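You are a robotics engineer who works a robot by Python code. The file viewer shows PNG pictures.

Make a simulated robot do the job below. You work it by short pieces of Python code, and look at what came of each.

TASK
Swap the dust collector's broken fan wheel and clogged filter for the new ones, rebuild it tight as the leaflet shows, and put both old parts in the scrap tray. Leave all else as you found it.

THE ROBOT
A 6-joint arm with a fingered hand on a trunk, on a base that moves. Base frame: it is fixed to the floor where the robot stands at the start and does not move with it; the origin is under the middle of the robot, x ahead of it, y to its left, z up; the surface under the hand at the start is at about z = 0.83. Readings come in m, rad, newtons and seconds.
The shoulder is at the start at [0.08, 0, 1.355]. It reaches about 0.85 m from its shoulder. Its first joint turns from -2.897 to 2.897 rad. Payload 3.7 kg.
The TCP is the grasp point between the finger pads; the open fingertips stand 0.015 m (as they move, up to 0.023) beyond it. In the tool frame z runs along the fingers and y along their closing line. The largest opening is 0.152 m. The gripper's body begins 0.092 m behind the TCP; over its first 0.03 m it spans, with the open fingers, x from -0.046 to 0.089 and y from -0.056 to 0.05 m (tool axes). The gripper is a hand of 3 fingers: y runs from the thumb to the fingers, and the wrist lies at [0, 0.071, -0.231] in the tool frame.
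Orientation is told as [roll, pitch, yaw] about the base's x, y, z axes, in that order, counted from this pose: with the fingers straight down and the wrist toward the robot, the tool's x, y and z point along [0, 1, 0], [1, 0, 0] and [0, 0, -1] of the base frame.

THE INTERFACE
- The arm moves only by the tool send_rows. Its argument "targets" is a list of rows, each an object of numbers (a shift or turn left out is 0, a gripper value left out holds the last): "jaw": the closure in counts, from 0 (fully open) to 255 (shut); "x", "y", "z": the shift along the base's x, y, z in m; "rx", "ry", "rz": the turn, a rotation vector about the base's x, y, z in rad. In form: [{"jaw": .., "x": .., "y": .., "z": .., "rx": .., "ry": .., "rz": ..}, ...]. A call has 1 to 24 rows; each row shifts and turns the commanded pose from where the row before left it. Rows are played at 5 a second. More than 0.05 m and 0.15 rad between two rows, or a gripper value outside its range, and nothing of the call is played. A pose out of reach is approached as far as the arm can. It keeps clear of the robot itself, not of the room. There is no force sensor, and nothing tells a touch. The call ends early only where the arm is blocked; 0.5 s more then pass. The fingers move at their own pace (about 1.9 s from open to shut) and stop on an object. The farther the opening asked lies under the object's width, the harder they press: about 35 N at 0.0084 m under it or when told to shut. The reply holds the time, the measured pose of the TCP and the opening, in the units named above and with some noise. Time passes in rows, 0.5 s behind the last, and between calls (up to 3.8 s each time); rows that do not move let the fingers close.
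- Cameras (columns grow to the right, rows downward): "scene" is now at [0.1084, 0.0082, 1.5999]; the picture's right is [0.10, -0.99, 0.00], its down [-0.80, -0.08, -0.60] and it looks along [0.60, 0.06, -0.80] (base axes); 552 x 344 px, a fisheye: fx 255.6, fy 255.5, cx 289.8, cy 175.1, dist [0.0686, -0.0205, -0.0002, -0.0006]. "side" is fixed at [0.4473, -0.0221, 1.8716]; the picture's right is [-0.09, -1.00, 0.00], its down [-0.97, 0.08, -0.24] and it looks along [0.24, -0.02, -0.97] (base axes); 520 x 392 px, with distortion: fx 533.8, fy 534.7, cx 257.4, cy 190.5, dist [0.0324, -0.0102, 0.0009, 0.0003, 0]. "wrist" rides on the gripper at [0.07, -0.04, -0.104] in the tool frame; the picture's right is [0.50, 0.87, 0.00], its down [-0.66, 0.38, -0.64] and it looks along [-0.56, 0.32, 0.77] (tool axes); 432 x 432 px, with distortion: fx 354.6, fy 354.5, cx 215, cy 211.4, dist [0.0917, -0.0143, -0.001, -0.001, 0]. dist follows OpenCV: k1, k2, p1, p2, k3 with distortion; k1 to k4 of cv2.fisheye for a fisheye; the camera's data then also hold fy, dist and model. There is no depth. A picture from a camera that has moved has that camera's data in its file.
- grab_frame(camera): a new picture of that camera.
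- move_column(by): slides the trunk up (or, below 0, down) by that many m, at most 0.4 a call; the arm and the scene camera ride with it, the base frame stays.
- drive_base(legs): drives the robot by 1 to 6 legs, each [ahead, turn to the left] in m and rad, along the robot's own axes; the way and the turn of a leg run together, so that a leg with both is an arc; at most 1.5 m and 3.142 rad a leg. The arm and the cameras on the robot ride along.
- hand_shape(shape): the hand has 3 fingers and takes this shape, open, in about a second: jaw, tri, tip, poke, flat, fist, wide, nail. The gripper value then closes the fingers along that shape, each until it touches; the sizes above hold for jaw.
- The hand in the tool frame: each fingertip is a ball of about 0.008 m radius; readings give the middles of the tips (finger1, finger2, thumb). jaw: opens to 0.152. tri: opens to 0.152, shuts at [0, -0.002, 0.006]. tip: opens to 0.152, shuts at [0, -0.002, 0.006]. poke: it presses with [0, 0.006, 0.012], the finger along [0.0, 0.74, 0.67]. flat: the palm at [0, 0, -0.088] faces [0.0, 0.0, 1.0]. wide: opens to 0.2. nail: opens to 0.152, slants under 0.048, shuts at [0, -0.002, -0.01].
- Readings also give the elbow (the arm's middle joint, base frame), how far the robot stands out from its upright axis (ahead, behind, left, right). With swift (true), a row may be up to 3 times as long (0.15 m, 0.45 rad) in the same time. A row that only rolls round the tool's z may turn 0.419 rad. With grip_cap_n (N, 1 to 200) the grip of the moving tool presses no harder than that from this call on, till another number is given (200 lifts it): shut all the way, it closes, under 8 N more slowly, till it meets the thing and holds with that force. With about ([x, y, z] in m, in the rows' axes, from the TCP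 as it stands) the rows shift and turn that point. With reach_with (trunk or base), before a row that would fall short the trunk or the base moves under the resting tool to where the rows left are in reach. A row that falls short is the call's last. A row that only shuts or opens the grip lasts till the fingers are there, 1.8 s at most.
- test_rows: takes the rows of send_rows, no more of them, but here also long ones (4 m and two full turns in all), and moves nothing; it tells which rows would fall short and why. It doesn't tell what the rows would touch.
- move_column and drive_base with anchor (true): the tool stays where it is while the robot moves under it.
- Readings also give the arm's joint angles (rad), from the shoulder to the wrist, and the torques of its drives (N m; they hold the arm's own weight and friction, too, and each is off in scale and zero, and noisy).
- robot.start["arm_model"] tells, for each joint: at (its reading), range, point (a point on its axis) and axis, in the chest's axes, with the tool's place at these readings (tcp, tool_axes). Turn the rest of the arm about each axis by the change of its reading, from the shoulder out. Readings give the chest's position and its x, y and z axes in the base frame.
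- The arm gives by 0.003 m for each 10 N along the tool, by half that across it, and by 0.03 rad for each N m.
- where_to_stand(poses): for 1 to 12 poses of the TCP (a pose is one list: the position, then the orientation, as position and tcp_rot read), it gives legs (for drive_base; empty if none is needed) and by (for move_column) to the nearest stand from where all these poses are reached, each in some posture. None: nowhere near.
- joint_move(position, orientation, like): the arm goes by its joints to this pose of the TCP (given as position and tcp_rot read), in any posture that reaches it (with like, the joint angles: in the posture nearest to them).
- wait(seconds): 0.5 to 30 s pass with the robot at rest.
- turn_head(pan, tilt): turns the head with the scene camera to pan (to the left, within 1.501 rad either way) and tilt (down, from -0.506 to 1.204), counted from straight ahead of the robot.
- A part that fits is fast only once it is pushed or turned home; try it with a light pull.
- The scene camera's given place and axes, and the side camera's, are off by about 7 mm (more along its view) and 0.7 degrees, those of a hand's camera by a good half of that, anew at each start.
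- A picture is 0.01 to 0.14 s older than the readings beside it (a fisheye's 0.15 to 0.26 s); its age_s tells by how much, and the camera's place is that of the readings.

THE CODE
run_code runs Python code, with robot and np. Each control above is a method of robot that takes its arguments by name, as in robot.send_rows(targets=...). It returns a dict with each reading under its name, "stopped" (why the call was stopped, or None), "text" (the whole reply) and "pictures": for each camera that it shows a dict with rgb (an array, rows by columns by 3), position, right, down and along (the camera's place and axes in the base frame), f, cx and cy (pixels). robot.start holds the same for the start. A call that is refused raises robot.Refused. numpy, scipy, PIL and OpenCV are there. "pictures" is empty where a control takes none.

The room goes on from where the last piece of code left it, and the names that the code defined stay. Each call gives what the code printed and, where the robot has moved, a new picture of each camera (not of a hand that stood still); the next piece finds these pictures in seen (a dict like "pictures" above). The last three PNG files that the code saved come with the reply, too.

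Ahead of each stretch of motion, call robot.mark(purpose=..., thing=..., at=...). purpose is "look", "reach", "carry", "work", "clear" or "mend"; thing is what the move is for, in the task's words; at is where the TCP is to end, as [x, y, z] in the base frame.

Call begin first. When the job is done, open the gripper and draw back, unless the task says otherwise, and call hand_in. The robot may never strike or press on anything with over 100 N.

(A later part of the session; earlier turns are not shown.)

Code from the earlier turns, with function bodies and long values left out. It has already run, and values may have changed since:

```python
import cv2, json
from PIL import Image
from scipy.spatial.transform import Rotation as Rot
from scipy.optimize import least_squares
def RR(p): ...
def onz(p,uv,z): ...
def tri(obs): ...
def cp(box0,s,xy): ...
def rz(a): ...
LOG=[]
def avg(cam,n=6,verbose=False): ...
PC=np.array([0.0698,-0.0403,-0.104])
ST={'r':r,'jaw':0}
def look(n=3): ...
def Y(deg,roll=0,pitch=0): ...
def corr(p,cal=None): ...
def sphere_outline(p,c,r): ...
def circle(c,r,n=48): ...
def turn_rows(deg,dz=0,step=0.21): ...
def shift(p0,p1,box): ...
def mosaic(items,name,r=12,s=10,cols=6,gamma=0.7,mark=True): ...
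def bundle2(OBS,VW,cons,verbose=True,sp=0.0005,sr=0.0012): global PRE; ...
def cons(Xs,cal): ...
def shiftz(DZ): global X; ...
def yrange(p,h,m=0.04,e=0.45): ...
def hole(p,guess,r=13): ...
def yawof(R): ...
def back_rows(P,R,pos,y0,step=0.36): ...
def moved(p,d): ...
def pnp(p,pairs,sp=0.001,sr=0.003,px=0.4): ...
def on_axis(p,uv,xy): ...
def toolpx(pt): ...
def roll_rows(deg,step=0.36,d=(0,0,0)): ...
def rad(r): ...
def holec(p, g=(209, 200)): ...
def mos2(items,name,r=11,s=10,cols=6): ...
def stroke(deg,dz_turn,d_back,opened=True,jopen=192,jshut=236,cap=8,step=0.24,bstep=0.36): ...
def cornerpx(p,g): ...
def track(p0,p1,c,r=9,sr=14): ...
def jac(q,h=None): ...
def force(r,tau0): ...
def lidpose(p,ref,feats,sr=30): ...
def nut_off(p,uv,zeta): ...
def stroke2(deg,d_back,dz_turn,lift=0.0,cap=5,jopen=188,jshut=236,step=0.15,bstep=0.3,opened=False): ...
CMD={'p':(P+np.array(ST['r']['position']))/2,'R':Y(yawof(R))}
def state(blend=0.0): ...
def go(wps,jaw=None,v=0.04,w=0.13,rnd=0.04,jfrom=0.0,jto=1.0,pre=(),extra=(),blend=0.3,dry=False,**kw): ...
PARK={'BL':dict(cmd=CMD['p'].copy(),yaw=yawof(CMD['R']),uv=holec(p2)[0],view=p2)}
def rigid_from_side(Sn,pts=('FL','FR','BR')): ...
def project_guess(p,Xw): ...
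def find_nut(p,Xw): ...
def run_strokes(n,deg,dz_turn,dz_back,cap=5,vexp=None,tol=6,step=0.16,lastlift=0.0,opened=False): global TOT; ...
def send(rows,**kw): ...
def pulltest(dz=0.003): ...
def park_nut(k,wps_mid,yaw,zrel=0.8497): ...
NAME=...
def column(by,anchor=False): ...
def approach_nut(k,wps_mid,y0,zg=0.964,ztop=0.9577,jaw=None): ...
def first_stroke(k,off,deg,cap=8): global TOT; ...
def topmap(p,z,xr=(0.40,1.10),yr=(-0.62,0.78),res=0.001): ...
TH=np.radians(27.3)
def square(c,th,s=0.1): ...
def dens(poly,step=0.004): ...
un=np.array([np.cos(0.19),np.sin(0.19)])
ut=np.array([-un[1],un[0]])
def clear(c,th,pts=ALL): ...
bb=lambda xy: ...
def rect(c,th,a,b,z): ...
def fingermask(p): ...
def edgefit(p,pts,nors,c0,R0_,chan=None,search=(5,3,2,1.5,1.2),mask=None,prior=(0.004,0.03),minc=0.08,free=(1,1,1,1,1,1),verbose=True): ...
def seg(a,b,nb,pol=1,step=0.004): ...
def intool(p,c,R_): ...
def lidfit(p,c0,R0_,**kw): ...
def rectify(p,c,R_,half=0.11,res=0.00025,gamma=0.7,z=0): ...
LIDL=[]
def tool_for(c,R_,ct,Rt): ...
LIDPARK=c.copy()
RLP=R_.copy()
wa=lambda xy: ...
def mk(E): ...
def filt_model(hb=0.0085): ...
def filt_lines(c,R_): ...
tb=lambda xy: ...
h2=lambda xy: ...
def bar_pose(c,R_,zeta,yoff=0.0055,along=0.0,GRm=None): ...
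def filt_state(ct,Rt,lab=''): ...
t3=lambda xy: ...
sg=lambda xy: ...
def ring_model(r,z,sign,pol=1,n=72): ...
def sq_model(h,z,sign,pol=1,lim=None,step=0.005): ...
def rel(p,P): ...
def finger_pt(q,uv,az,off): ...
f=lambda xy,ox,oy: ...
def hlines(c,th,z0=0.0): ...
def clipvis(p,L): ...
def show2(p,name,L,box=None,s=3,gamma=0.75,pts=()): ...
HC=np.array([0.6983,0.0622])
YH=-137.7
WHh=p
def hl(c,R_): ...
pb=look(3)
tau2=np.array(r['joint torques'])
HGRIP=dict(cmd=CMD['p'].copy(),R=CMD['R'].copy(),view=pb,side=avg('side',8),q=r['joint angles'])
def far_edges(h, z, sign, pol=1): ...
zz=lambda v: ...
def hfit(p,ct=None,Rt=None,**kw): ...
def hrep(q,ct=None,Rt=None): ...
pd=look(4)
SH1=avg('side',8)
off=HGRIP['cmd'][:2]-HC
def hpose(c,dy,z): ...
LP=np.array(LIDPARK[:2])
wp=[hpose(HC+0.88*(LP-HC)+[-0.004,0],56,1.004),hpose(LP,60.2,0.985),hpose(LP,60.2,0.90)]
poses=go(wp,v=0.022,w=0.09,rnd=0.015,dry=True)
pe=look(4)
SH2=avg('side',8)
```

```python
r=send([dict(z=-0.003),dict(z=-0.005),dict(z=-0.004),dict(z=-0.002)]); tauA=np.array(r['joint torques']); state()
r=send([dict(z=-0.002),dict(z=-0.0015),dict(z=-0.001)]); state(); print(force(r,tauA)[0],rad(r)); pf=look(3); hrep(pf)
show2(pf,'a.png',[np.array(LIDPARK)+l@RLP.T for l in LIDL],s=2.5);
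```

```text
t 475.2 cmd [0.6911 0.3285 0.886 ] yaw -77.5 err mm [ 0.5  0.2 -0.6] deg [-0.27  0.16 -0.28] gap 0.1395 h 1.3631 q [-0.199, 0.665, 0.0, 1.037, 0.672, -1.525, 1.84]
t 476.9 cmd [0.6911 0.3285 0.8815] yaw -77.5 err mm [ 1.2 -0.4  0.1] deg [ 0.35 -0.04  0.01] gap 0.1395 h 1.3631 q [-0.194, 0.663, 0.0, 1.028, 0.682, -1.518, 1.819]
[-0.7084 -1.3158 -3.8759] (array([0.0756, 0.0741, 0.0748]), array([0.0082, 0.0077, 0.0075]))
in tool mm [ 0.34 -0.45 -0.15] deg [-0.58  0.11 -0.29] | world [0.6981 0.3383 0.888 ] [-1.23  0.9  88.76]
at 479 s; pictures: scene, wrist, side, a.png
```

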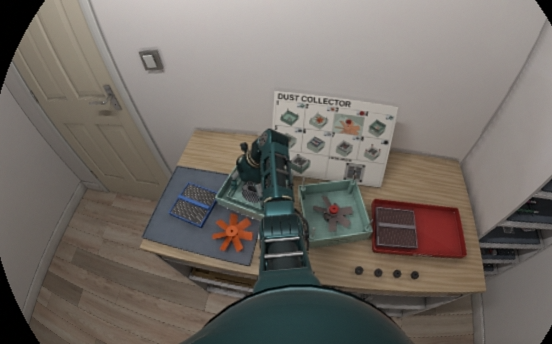

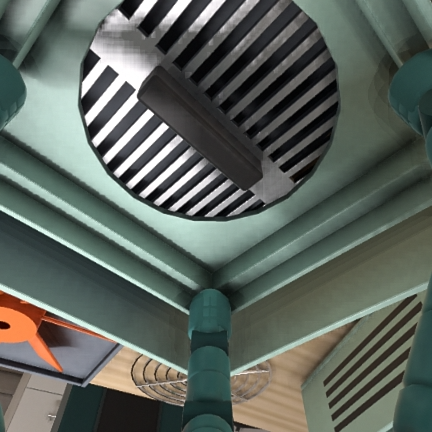

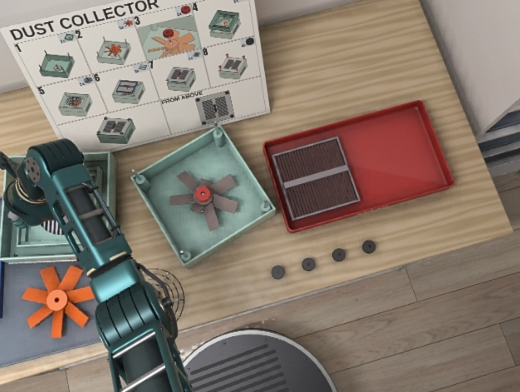

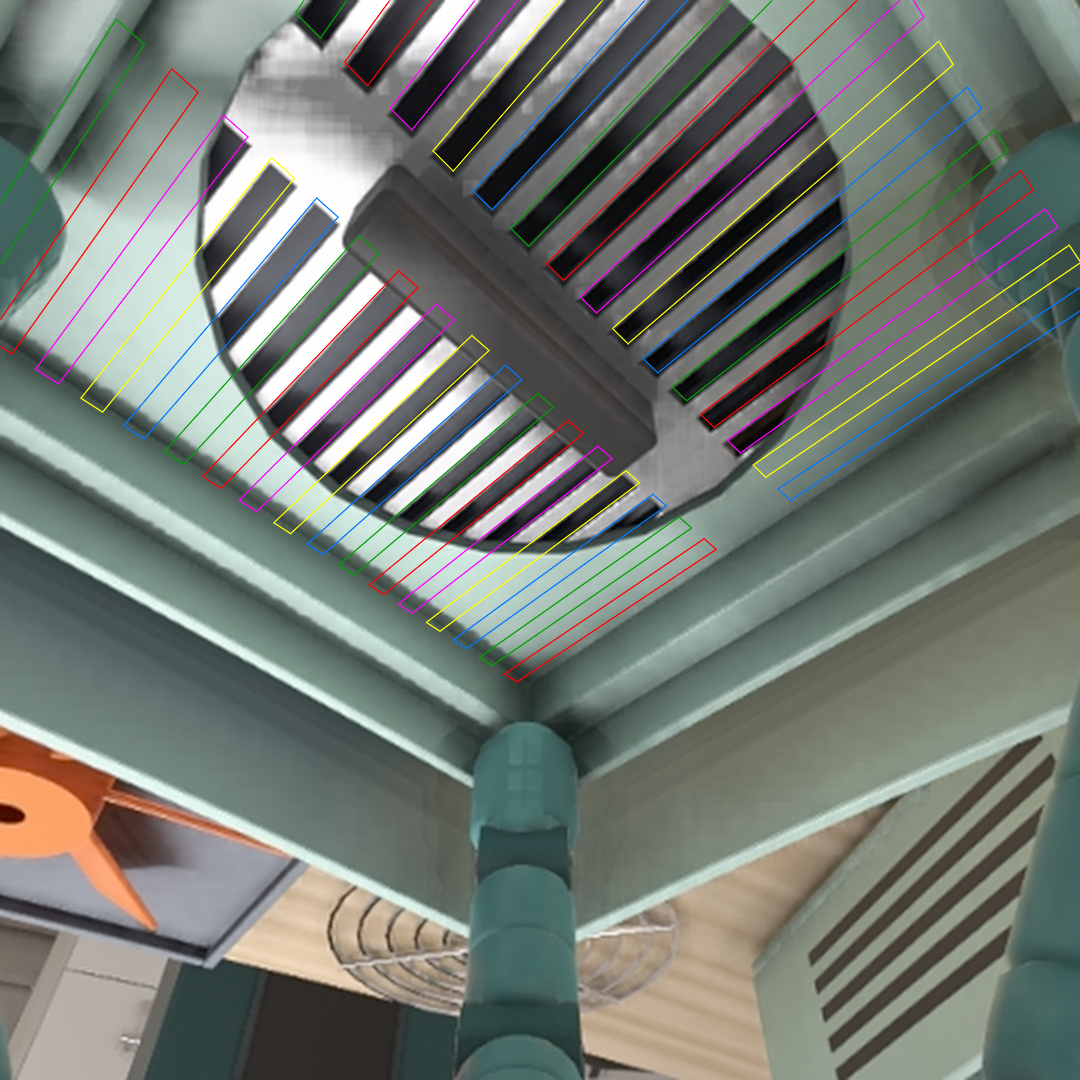

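```python
robot.mark(purpose='clear',thing='upper housing',at=[0.691,0.3285,0.93])
r=send([dict(jaw=48)]); state(); pg=look(3); print(rad(r)); hrep(pg)
PARK['housing']=dict(cmd=CMD['p'].copy(),yaw=yawof(CMD['R']),view=pg)
S8=avg('side',10); C8=avg('scene',8)
def redmask(p,g,rr=45):
    f=p['fl']; m=(f[...,0]>1.7*f[...,1])&(f[...,0]>60); Yg,Xg=np.mgrid[:f.shape[0],:f.shape[1]]; return m&(np.hypot(Xg-g[0],Yg-g[1])<rr)
mosaic([('hover',WHh,(213,92)),('grip',pb,(209,112)),('up',pd,(212,62))],'a.png',r=45,s=6,cols=3,gamma=0.8,mark=False)
show2(S8,'side.png',[],box=(120,110,290,275),s=7);
show2(C8,'scene.png',[],box=(285,165,390,255),s=10);
```

```text
t 480.4 cmd [0.6911 0.3285 0.8815] yaw -77.5 err mm [ 0.6 -0.3  0.4] deg [-0.11  0.15  0.24] gap 0.1288 h 1.3628 q [-0.195, 0.665, 0.0, 1.026, 0.677, -1.52, 1.822]
(array([0.0728, 0.0717, 0.0708]), array([0.0062, 0.0059, 0.0059]))
in tool mm [ 0.77 -0.25 -0.56] deg [-0.09  0.22 -0.14] | world [0.6976 0.338  0.8878] [-1.14  0.95 88.81]
at 480 s; pictures: scene, wrist, side, a.png, side.png, scene.png
```

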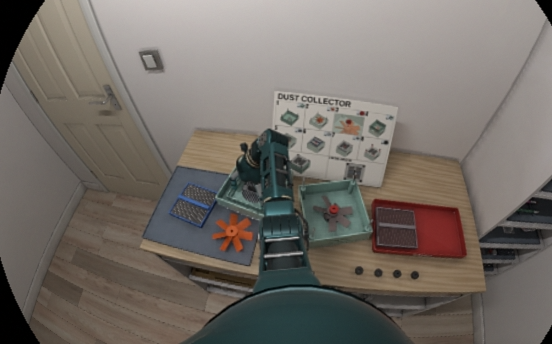

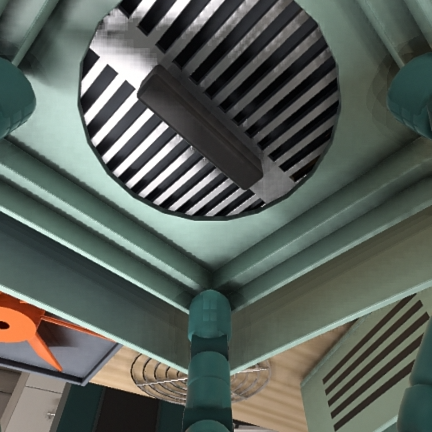

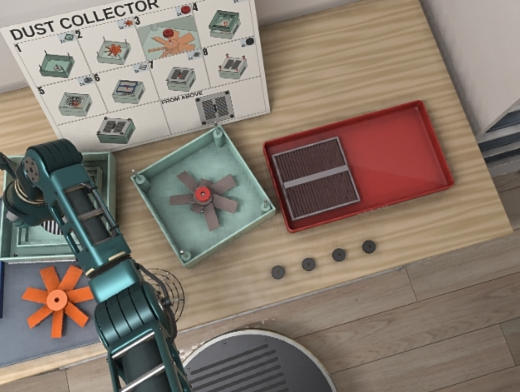

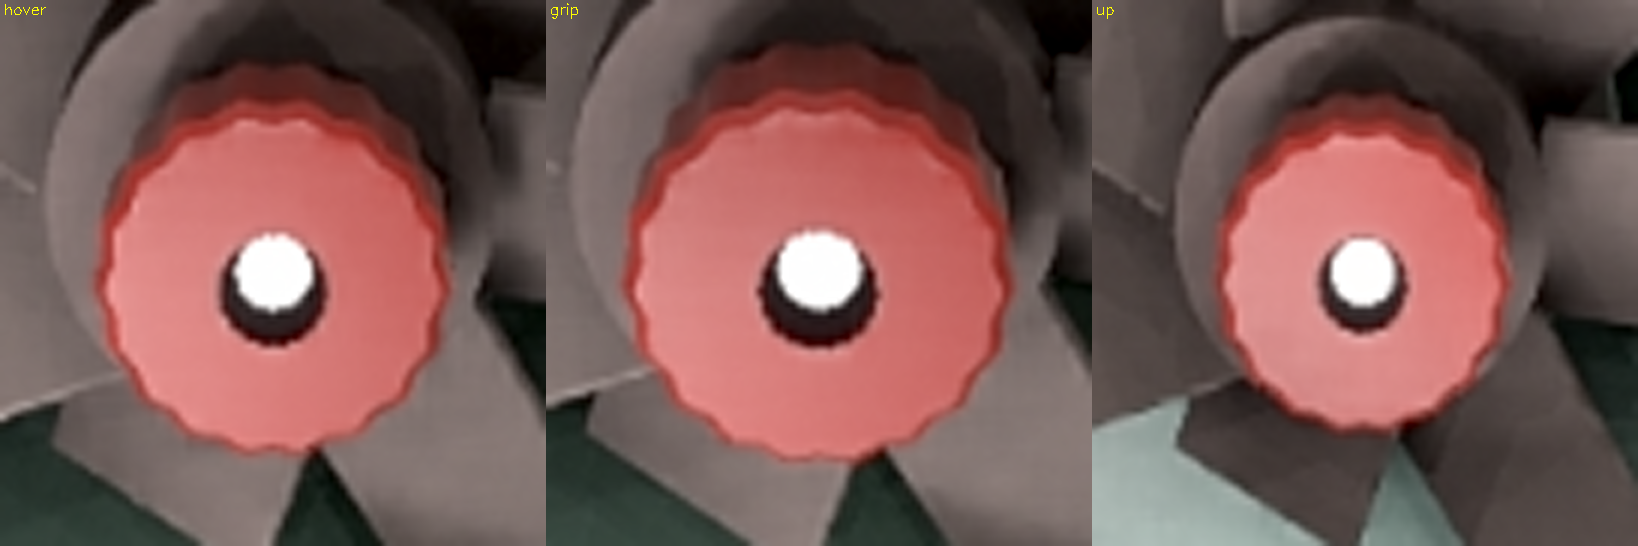

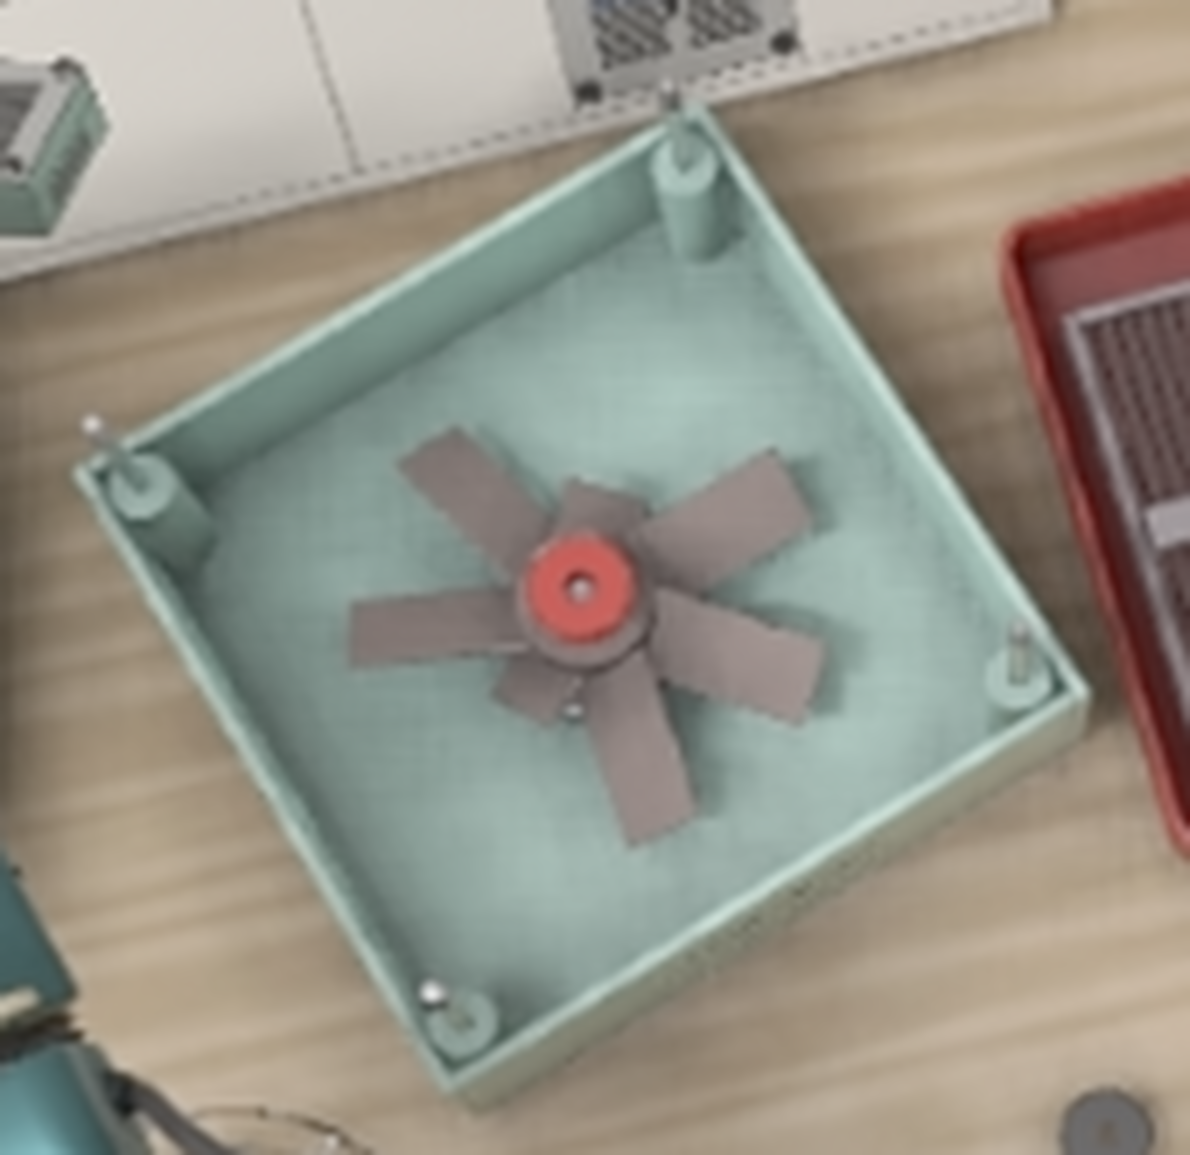

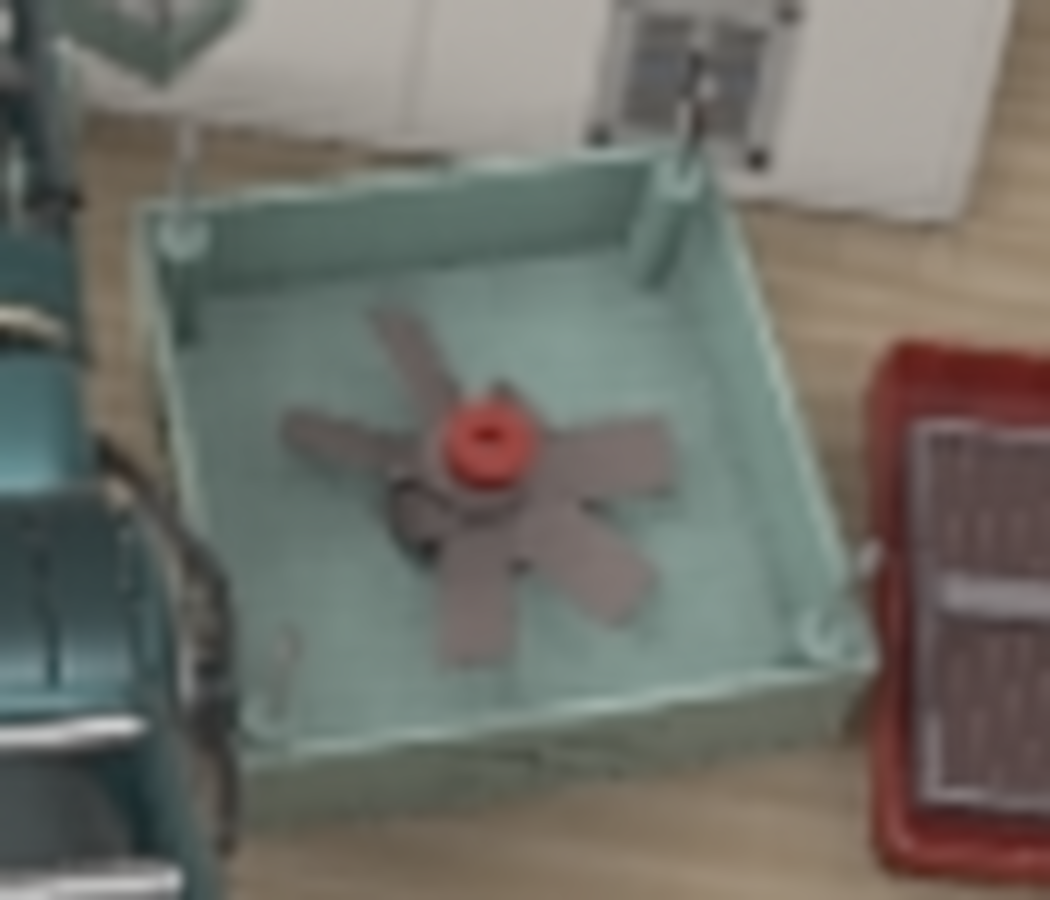

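```python
S8c=corr(S8)
obs=lambda a,b,c:[(corr(WHh),np.array(a)),(corr(pb),np.array(b)),(corr(pd),np.array(c))]
RN,e=tri(obs((213.1,95.6),(208.9,114.9),(211.8,64.3))+[(S8c,np.array(cp((120,110),7,(580,587))))]); print('nut top',RN,e)
SHF,e=tri(obs((213.1,91.8),(209.1,111.6),(211.8,61.9))); print('shaft top',SHF,e)
for q,a,b in [(WHh,(213.1,95.6),(213.1,91.8)),(pb,(208.9,114.9),(209.1,111.6)),(pd,(211.8,64.3),(211.8,61.9))]:
    X=onz(corr(q),a,RN[2]); print(X,on_axis(q,b,X))
X=onz(corr(pd),(211.8,64.3),RN[2])
L=lambda X,zh:[circle(X,0.015),circle(X,0.0045),circle((X[0],X[1],zh),0.015),circle((X[0],X[1],zh),0.0205),circle((X[0],X[1],X[2]-0.004),0.0033)]
ims=[]
for q,a in [(pb,(208.9,114.9)),(pd,(211.8,64.3))]:
    X=onz(corr(q),a,RN[2]); ims.append(show2(q,None,L(X,X[2]-0.012),box=(int(a[0])-55,int(a[1])-62,int(a[0])+55,int(a[1])+48),s=7))
Image.fromarray(np.hstack(ims)).save('a.png')
for nm,u,v in [('FL',(450,1097),None),('BL',(72,470),(135,205)),('BR',(697,103),(697,147)),('FR',(1090,692),(880,665))]:
    print(nm,onz(S8c,cp((120,110),7,u),0.896), tri([(S8c,np.array(cp((120,110),7,u))),(corr(C8),np.array(cp((285,165),10,v)))]) if v else '')
print([ (hh,yrange((0.698,0.062,0.893),hh)) for hh in (1.30,1.33,1.363,1.40,1.43,1.46)])
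```

```text
nut top [0.6975 0.0621 0.8886] [array([ 0.2, -0.7]), array([-0.7,  2.5]), array([ 0.5, -1.7]), array([-0.1,  0.1])]
shaft top [0.6927 0.0638 0.8713] [array([ 0. , -0.3]), array([-0.6,  0.2]), array([0.5, 0.1])]
[0.6972 0.0623 0.8886] [0.6972 0.0623 0.8839]
[0.6985 0.0614 0.8886] [0.6985 0.0614 0.8852]
[0.6967 0.0626 0.8886] [0.6967 0.0627 0.8844]
FL [0.563  0.1032 0.896 ] 
BL [0.7405 0.1961 0.896 ] (array([0.7387, 0.1949, 0.9021]), [array([-0.1, -0. ]), array([0., 0.])])
BR [0.8308 0.0204 0.896 ] (array([0.8305, 0.0207, 0.897 ]), [array([-0.2, -0. ]), array([0.1, 0.1])])
FR [ 0.6551 -0.0724  0.896 ] (array([ 0.652 , -0.0721,  0.9093]), [array([0.2, 0.1]), array([-0.1, -0.1])])
[(1.3, (-166, -98, 68)), (1.33, (-167, -90, 77)), (1.363, (-168, -81, 87)), (1.4, (-169, -69, 100)), (1.43, (-169, -52, 117)), (1.46, (-170, -36, 134))]
at 480 s; pictures: a.png
```

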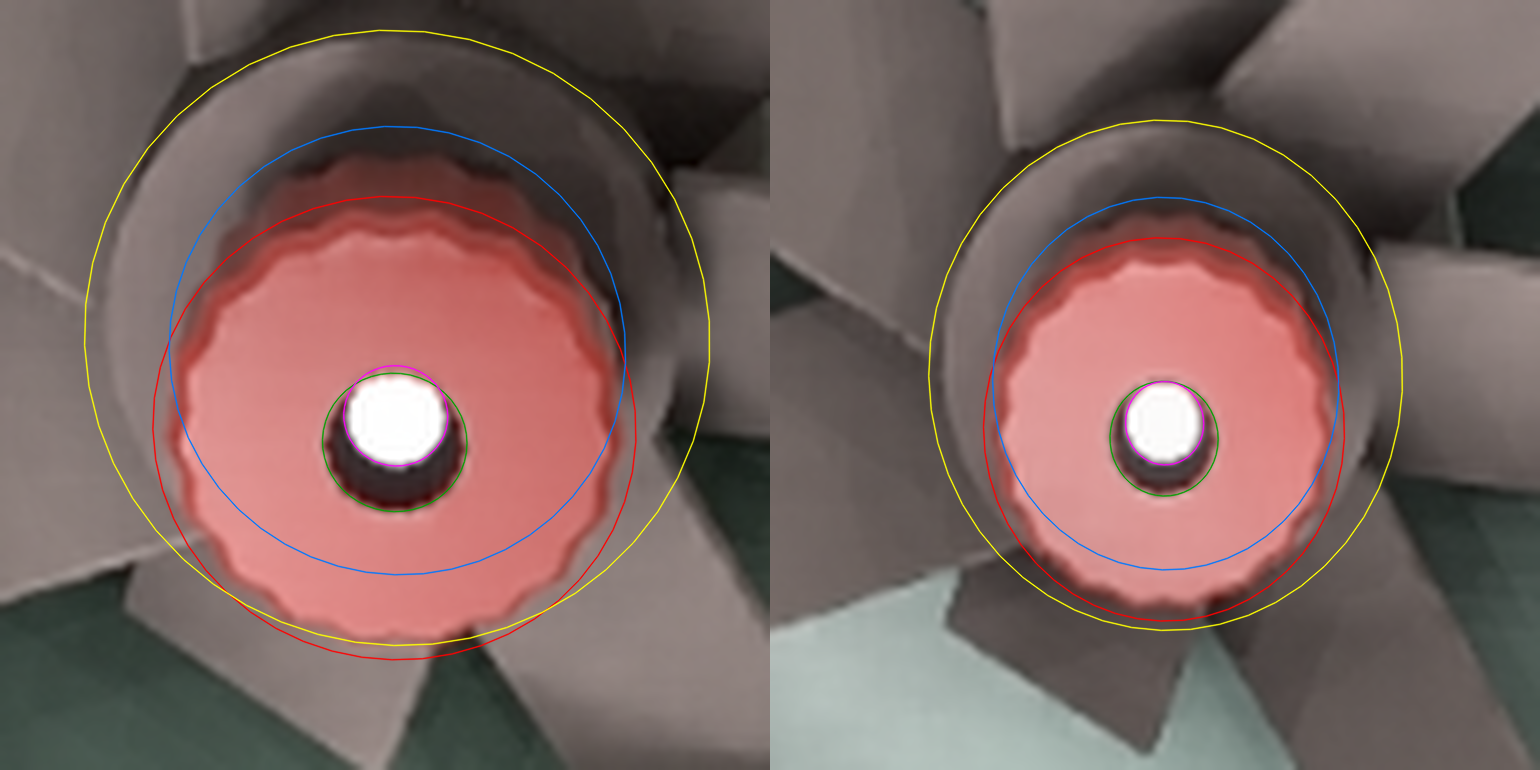

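```python
column(0.067)
NAME['red']='red nut'; RC=np.array([0.6978,0.0618])
robot.mark(purpose='reach',thing='red nut',at=[0.6978,0.0618,0.895])
wp=[((0.692,0.30,0.985),Y(-84)),((RC[0],RC[1]+0.03,0.985),Y(-148)),((RC[0],RC[1],0.95),Y(-160)),((RC[0],RC[1],0.918),Y(-162))]
go(wp,v=0.04,rnd=0.02,jaw=180,jfrom=0.0,jto=0.6,blend=0.3)
pr=look(4); WRh=pr; print(rad(ST['r']))
show2(pr,'a.png',L((RC[0],RC[1],0.8886),0.8766),box=(110,60,310,260),s=6);
```

```text
t 481.8 cmd [0.6911 0.3285 0.9485] yaw -77.5 err mm [ 0.1 -0.4 -0.1] deg [-0.07  0.02  0.15] gap 0.1207 h 1.4268 q [-0.197, 0.665, 0.0, 1.037, 0.675, -1.527, 1.829]
Traceback (most recent call last):
  File "code40", line 31, in go
    send(rows,**kw); return state(blend)
                            ~~~~~^^^^^^^
  File "code40", line 15, in state
    P,R=here(); r=ST['r']; RD.append((P,R,r))
        ~~~~^^
  File "code12", line 14, in here
    p=robot.grab_frame(camera='wrist')['pictures']['wrist']; return tcp_of(p)
                                                                    ~~~~~~^^^
  File "code12", line 7, in tcp_of
    R=RR(p)@RC.T; return p['position']-R@PC, R
      ~~~~~^~~~~
ValueError: matmul: Input operand 1 has a mismatch in its core dimension 0, with gufunc signature (n?,k),(k,m?)->(n?,m?) (size 2 is different from 3)
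at 485 s; pictures: scene, wrist, side
```

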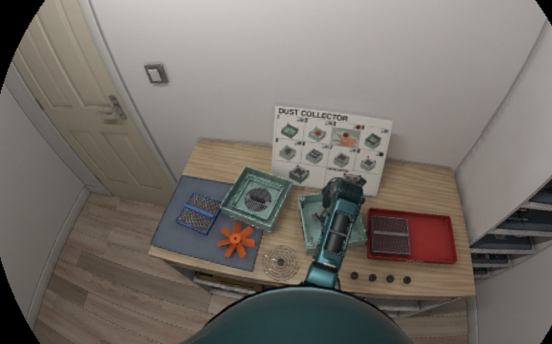

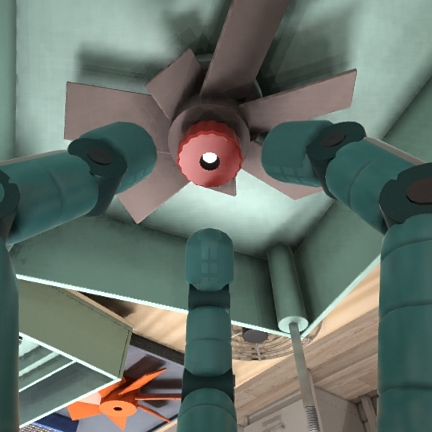

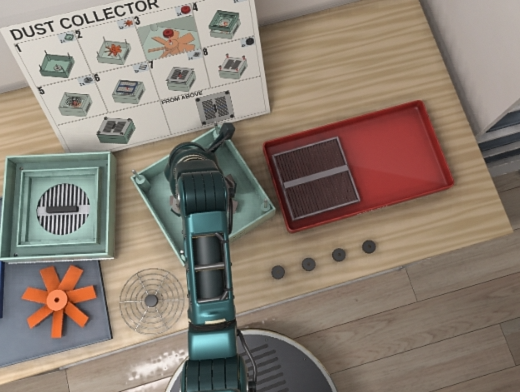

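```python
REDC=np.array([0.6978,0.0618]); RC=LOG[-1]['R'].T@RR(LOG[-1]); print(RC,PC)
import types,dis
used=set()
def names(co):
    s=set(i.argval for i in dis.get_instructions(co) if i.opname=='LOAD_GLOBAL')
    for k in co.co_consts:
        if isinstance(k,types.CodeType): s|=names(k)
    return s
for k,v in list(globals().items()):
    if isinstance(v,types.FunctionType) and v.__globals__ is globals(): used|=names(v.__code__)
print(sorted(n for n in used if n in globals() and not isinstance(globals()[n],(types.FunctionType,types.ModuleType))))
state(0.3)
pr=look(4); WRh=pr; print(rad(ST['r']))
show2(pr,'a.png',L((REDC[0],REDC[1],0.8886),0.8766),box=(110,60,310,260),s=6);
```

```text
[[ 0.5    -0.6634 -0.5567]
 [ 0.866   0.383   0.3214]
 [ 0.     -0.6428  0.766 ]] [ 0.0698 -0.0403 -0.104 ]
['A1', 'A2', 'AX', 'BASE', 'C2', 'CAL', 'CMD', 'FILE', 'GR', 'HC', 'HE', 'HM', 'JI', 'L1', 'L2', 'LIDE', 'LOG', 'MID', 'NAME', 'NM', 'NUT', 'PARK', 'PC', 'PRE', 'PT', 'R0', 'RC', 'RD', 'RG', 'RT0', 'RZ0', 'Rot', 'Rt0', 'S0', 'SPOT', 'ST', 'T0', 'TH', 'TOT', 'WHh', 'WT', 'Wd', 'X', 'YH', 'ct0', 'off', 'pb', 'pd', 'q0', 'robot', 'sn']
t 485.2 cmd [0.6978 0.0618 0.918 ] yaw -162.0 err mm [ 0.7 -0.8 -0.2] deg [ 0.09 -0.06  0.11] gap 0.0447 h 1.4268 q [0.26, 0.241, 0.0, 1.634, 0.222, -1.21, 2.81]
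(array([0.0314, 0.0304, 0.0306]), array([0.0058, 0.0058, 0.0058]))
at 485 s; pictures: a.png
```

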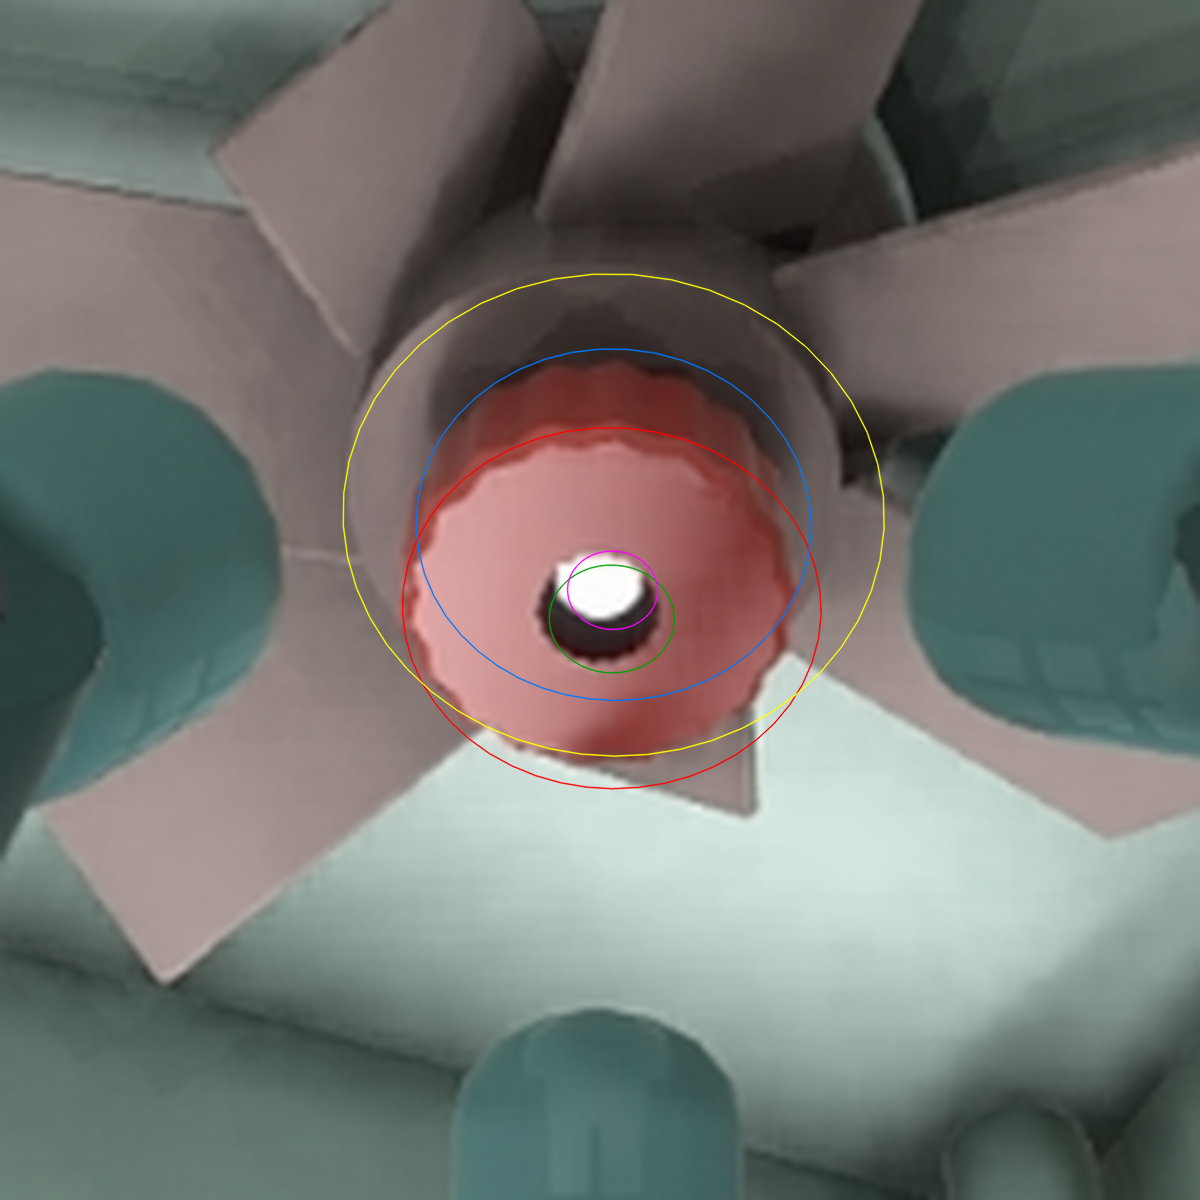

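```python
from scipy.ndimage import map_coordinates as mc_
def red_outline(q,g,n=90):
    f=q['fl']; ch=cv2.GaussianBlur(((f[...,0]+8)/(f[...,1]+8)).astype(np.float32),(0,0),0.6); ch=np.log(ch)
    E=[]
    for t in np.linspace(0,2*np.pi,n,endpoint=False):
        rr=np.arange(16,52,0.1); v=mc_(ch,[g[1]+rr*np.sin(t),g[0]+rr*np.cos(t)],order=1); k=np.where(v>0.42)[0]
        if len(k) and k[-1]<len(rr)-1: E.append((g[0]+rr[k[-1]]*np.cos(t),g[1]+rr[k[-1]]*np.sin(t),t))
    return np.array(E)
def bore_red(q,g,sr=8):
    # centre of the dark bore in the red top, from the edge of the red
    f=q['fl']; ch=cv2.GaussianBlur((f[...,0]-f[...,1]).astype(np.float32),(0,0),0.5); c=np.array(g,float)
    for it in range(4):
        E=[]
        for t in np.linspace(0,2*np.pi,48,endpoint=False):
            rr=np.arange(3,19,0.1); v=mc_(ch,[c[1]+rr*np.sin(t),c[0]+rr*np.cos(t)],order=1); m=v[-25:].mean()*0.55; k=np.where(v<m)[0]
            if len(k) and k[-1]<len(rr)-1: E.append((c[0]+rr[k[-1]]*np.cos(t),c[1]+rr[k[-1]]*np.sin(t)))
        E=np.array(E); s=least_squares(lambda x:(np.hypot((E[:,0]-x[0])/x[2],(E[:,1]-x[1])/x[3])-1)*10,[c[0],c[1],10,9],loss='soft_l1',f_scale=0.3); c=s.x[:2]
    return c,s.x[2:]
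V=[(WHh,(213.1,95.6)),(pb,(208.9,114.9)),(pd,(211.8,64.3)),(pr,(209.3,160.6))]
B=[]
for q,g_ in V:
    c,ab=bore_red(q,g_); B.append(c); E=red_outline(q,c); lo=E[np.sin(E[:,2])>-0.1]
    out=[]
    for z in (0.884,0.886,0.888,0.890):
        Xc=onz(corr(q),c,z); P_=onz(corr(q),lo[:,:2],z-0.001); out.append((z,Xc[:2].round(4),np.hypot(*(P_-Xc)[:,:2].T).mean().round(5)))
    print(c.round(2),ab.round(2)); [print('   ',o) for o in out]
print(tri([(corr(q),c) for (q,_),c in zip(V,B)]+[(S8c,np.array(cp((120,110),7,(580,587))))]))
print(pr['P'],CMD['p'])
```

```text
[213.03  94.89] [8.85 9.09]
    (0.884, array([0.6958, 0.0628]), np.float64(0.01493))
    (0.886, array([0.6966, 0.0626]), np.float64(0.01476))
    (0.888, array([0.6973, 0.0623]), np.float64(0.0146))
    (0.89, array([0.6981, 0.062 ]), np.float64(0.01443))
[209.01 114.82] [9.71 9.6 ]
    (0.884, array([0.6966, 0.0621]), np.float64(0.01492))
    (0.886, array([0.6974, 0.0618]), np.float64(0.01473))
    (0.888, array([0.6983, 0.0614]), np.float64(0.01454))
    (0.89, array([0.6991, 0.0611]), np.float64(0.01434))
[211.73  63.9 ] [7.26 7.88]
    (0.884, array([0.6956, 0.0631]), np.float64(0.01512))
    (0.886, array([0.6962, 0.0629]), np.float64(0.01499))
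    (0.888, array([0.6967, 0.0627]), np.float64(0.01485))
    (0.89, array([0.6973, 0.0624]), np.float64(0.01472))
[209.37 160.9 ] [9.83 8.93]
    (0.884, array([0.6971, 0.0638]), np.float64(0.01438))
    (0.886, array([0.698 , 0.0629]), np.float64(0.01418))
    (0.888, array([0.6989, 0.0621]), np.float64(0.01397))
    (0.89, array([0.6997, 0.0612]), np.float64(0.01377))
(array([0.6977, 0.0622, 0.8877]), [array([ 0. , -1.1]), array([-1.2,  1.3]), array([ 0.3, -2.1]), array([1.6, 1.5]), array([-0.1,  0.1])])
[0.6987 0.0617 0.9175] [0.698  0.0615 0.9179]
at 485 s; pictures: none, as the robot has not moved
```

```python
go([((CMD['p'][0]-0.0001,CMD['p'][1]+0.0004,0.8945),Y(-162))],v=0.012,blend=0)
ra=look(3); c,ab=bore_red(ra,(209.3,197)); print(c,ab,rad(ST['r']))
for z in (0.886,0.887,0.888,0.889): print(z,(onz(corr(ra),c,z)-ra['P'])*1000,(onz(corr(pr),B[3],z)-pr['P'])*1000)
E=red_outline(ra,c); lo=E[np.sin(E[:,2])>-0.1]
for z in (0.884,0.886,0.888): Xc=onz(corr(ra),c,z); print(z,np.median(np.hypot(*(onz(corr(ra),lo[:,:2],z-0.001)-Xc)[:,:2].T)))
show2(ra,'a.png',[],box=(110,90,310,290),s=5);
```

```text
t 486.1 cmd [0.6979 0.0619 0.8945] yaw -162.0 err mm [-1.1  0.3  0.7] deg [ 0.1  -0.09 -0.26] gap 0.0447 h 1.4268 q [0.255, 0.23, 0.0, 1.56, 0.222, -1.126, 2.803]
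[209.182  191.7856] [11.1339  9.2684] (array([0.0314, 0.0304, 0.0306]), array([0.0058, 0.0058, 0.0058]))
0.886 [-1.3983  1.4705 -9.7804] [ -0.6881   1.2108 -31.5164]
0.887 [-0.8686  0.9558 -8.7804] [ -0.247    0.7834 -30.5164]
0.888 [-0.3388  0.441  -7.7804] [  0.194    0.3559 -29.5164]
0.889 [ 0.1909 -0.0738 -6.7804] [  0.6351  -0.0715 -28.5164]
0.884 0.014791513925830398
0.886 0.014538127847296443
0.888 0.014284752673751566
at 486 s; pictures: scene, wrist, side, a.png
```

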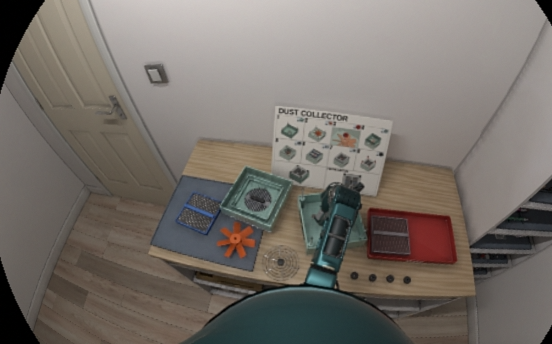

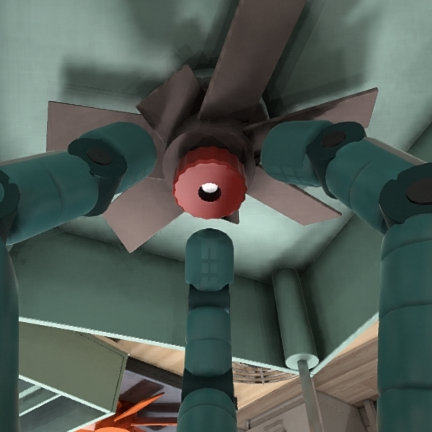

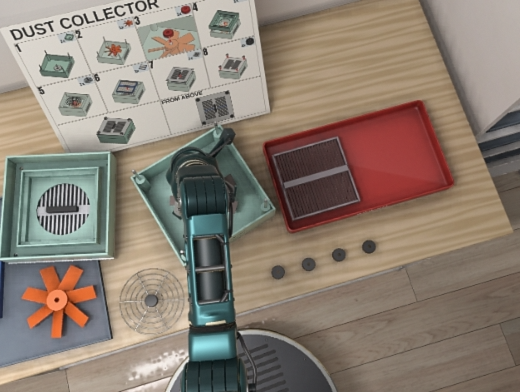

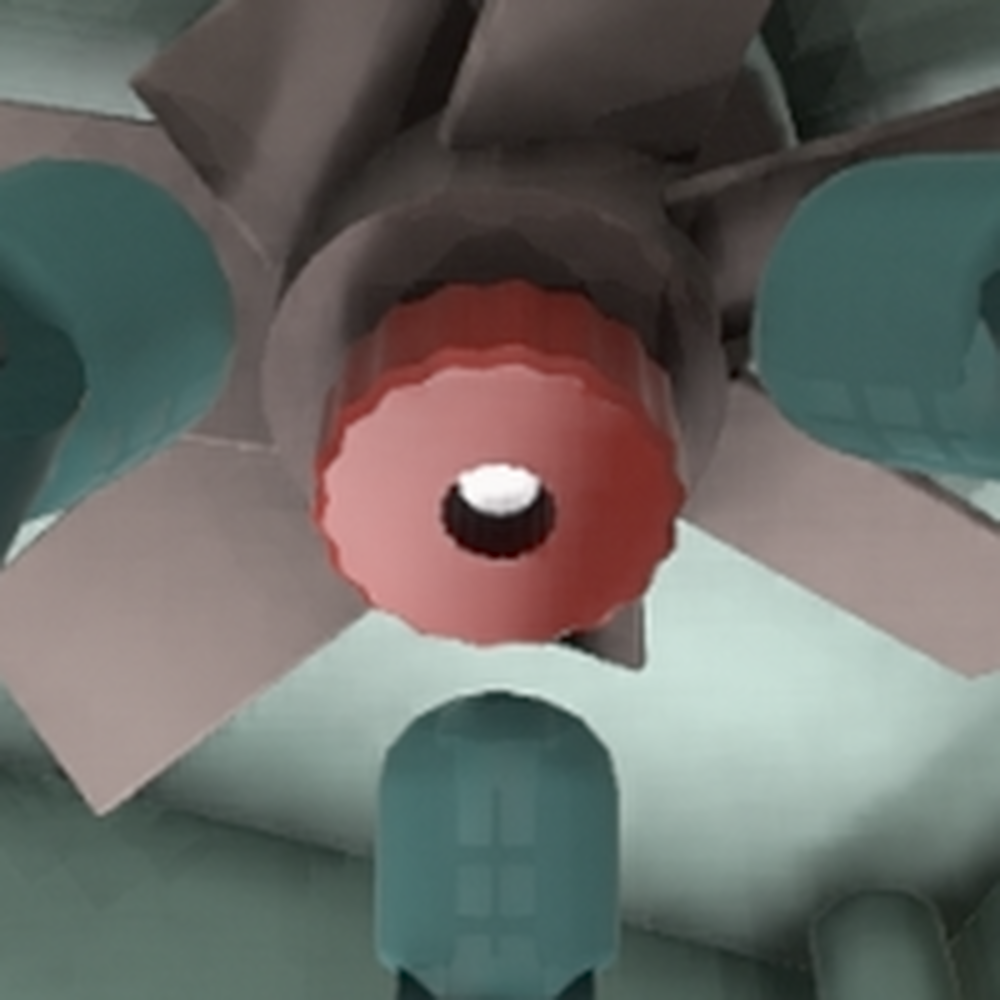

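```python
robot.mark(purpose='work',thing='red nut: unscrew',at=[float(CMD['p'][0]),float(CMD['p'][1]),0.8938])
r=send([dict(z=-0.0007,jaw=192),dict(jaw=228)],grip_cap_n=8); print(rad(r),r['joint torques']); rb=look(3); print(bore_red(rb,(209.3,193)))
r=send(turn_rows(24,0.0,0.11)); state(); print(rad(r),r['joint torques']); rc=look(3); print(bore_red(rc,(209.3,193))); TOT=24
Sx=avg('side',4)
print([np.round(track(S8,Sx,c,r=5,sr=5)[0]-c,2) for c in [(134,175),(270,204),(262,215),(140,183)]])
Image.fromarray(np.hstack([show2(q,None,[],box=(40,20,380,400),s=2.4) for q in (rb,rc)])).save('a.png')
mosaic([('',rb,(209,190)),('',rc,(209,190))],'b.png',r=50,s=7,cols=2,gamma=0.7,mark=False)
```

```text
(array([0.0208, 0.0178, 0.0191]), array([0.0063, 0.0064, 0.0066])) [-0.58, 8.62, -0.01, 4.13, 0.5, 0.52, 0.15]
(array([211.0322, 194.0872]), array([10.9821,  9.1487]))
t 489.2 cmd [0.6979 0.0619 0.8938] yaw -138.0 err mm [-0.4  1.6 -0.2] deg [-0.13 -0.02 -0.34] gap 0.023 h 1.4277 q [0.319, 0.276, 0.0, 1.489, 0.499, -1.271, 2.318]
(array([0.0208, 0.0178, 0.018 ]), array([0.0067, 0.0056, 0.0061])) [1.25, 10.28, -0.4, 4.27, -0.03, 0.69, -0.55]
(array([212.194 , 193.2354]), array([11.1948,  9.2645]))
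[array([-0.03, -0.06]), array([-0.04,  0.02]), array([0.05, 0.01]), array([-0.01,  0.04])]
at 489 s; pictures: scene, wrist, side, a.png, b.png
```

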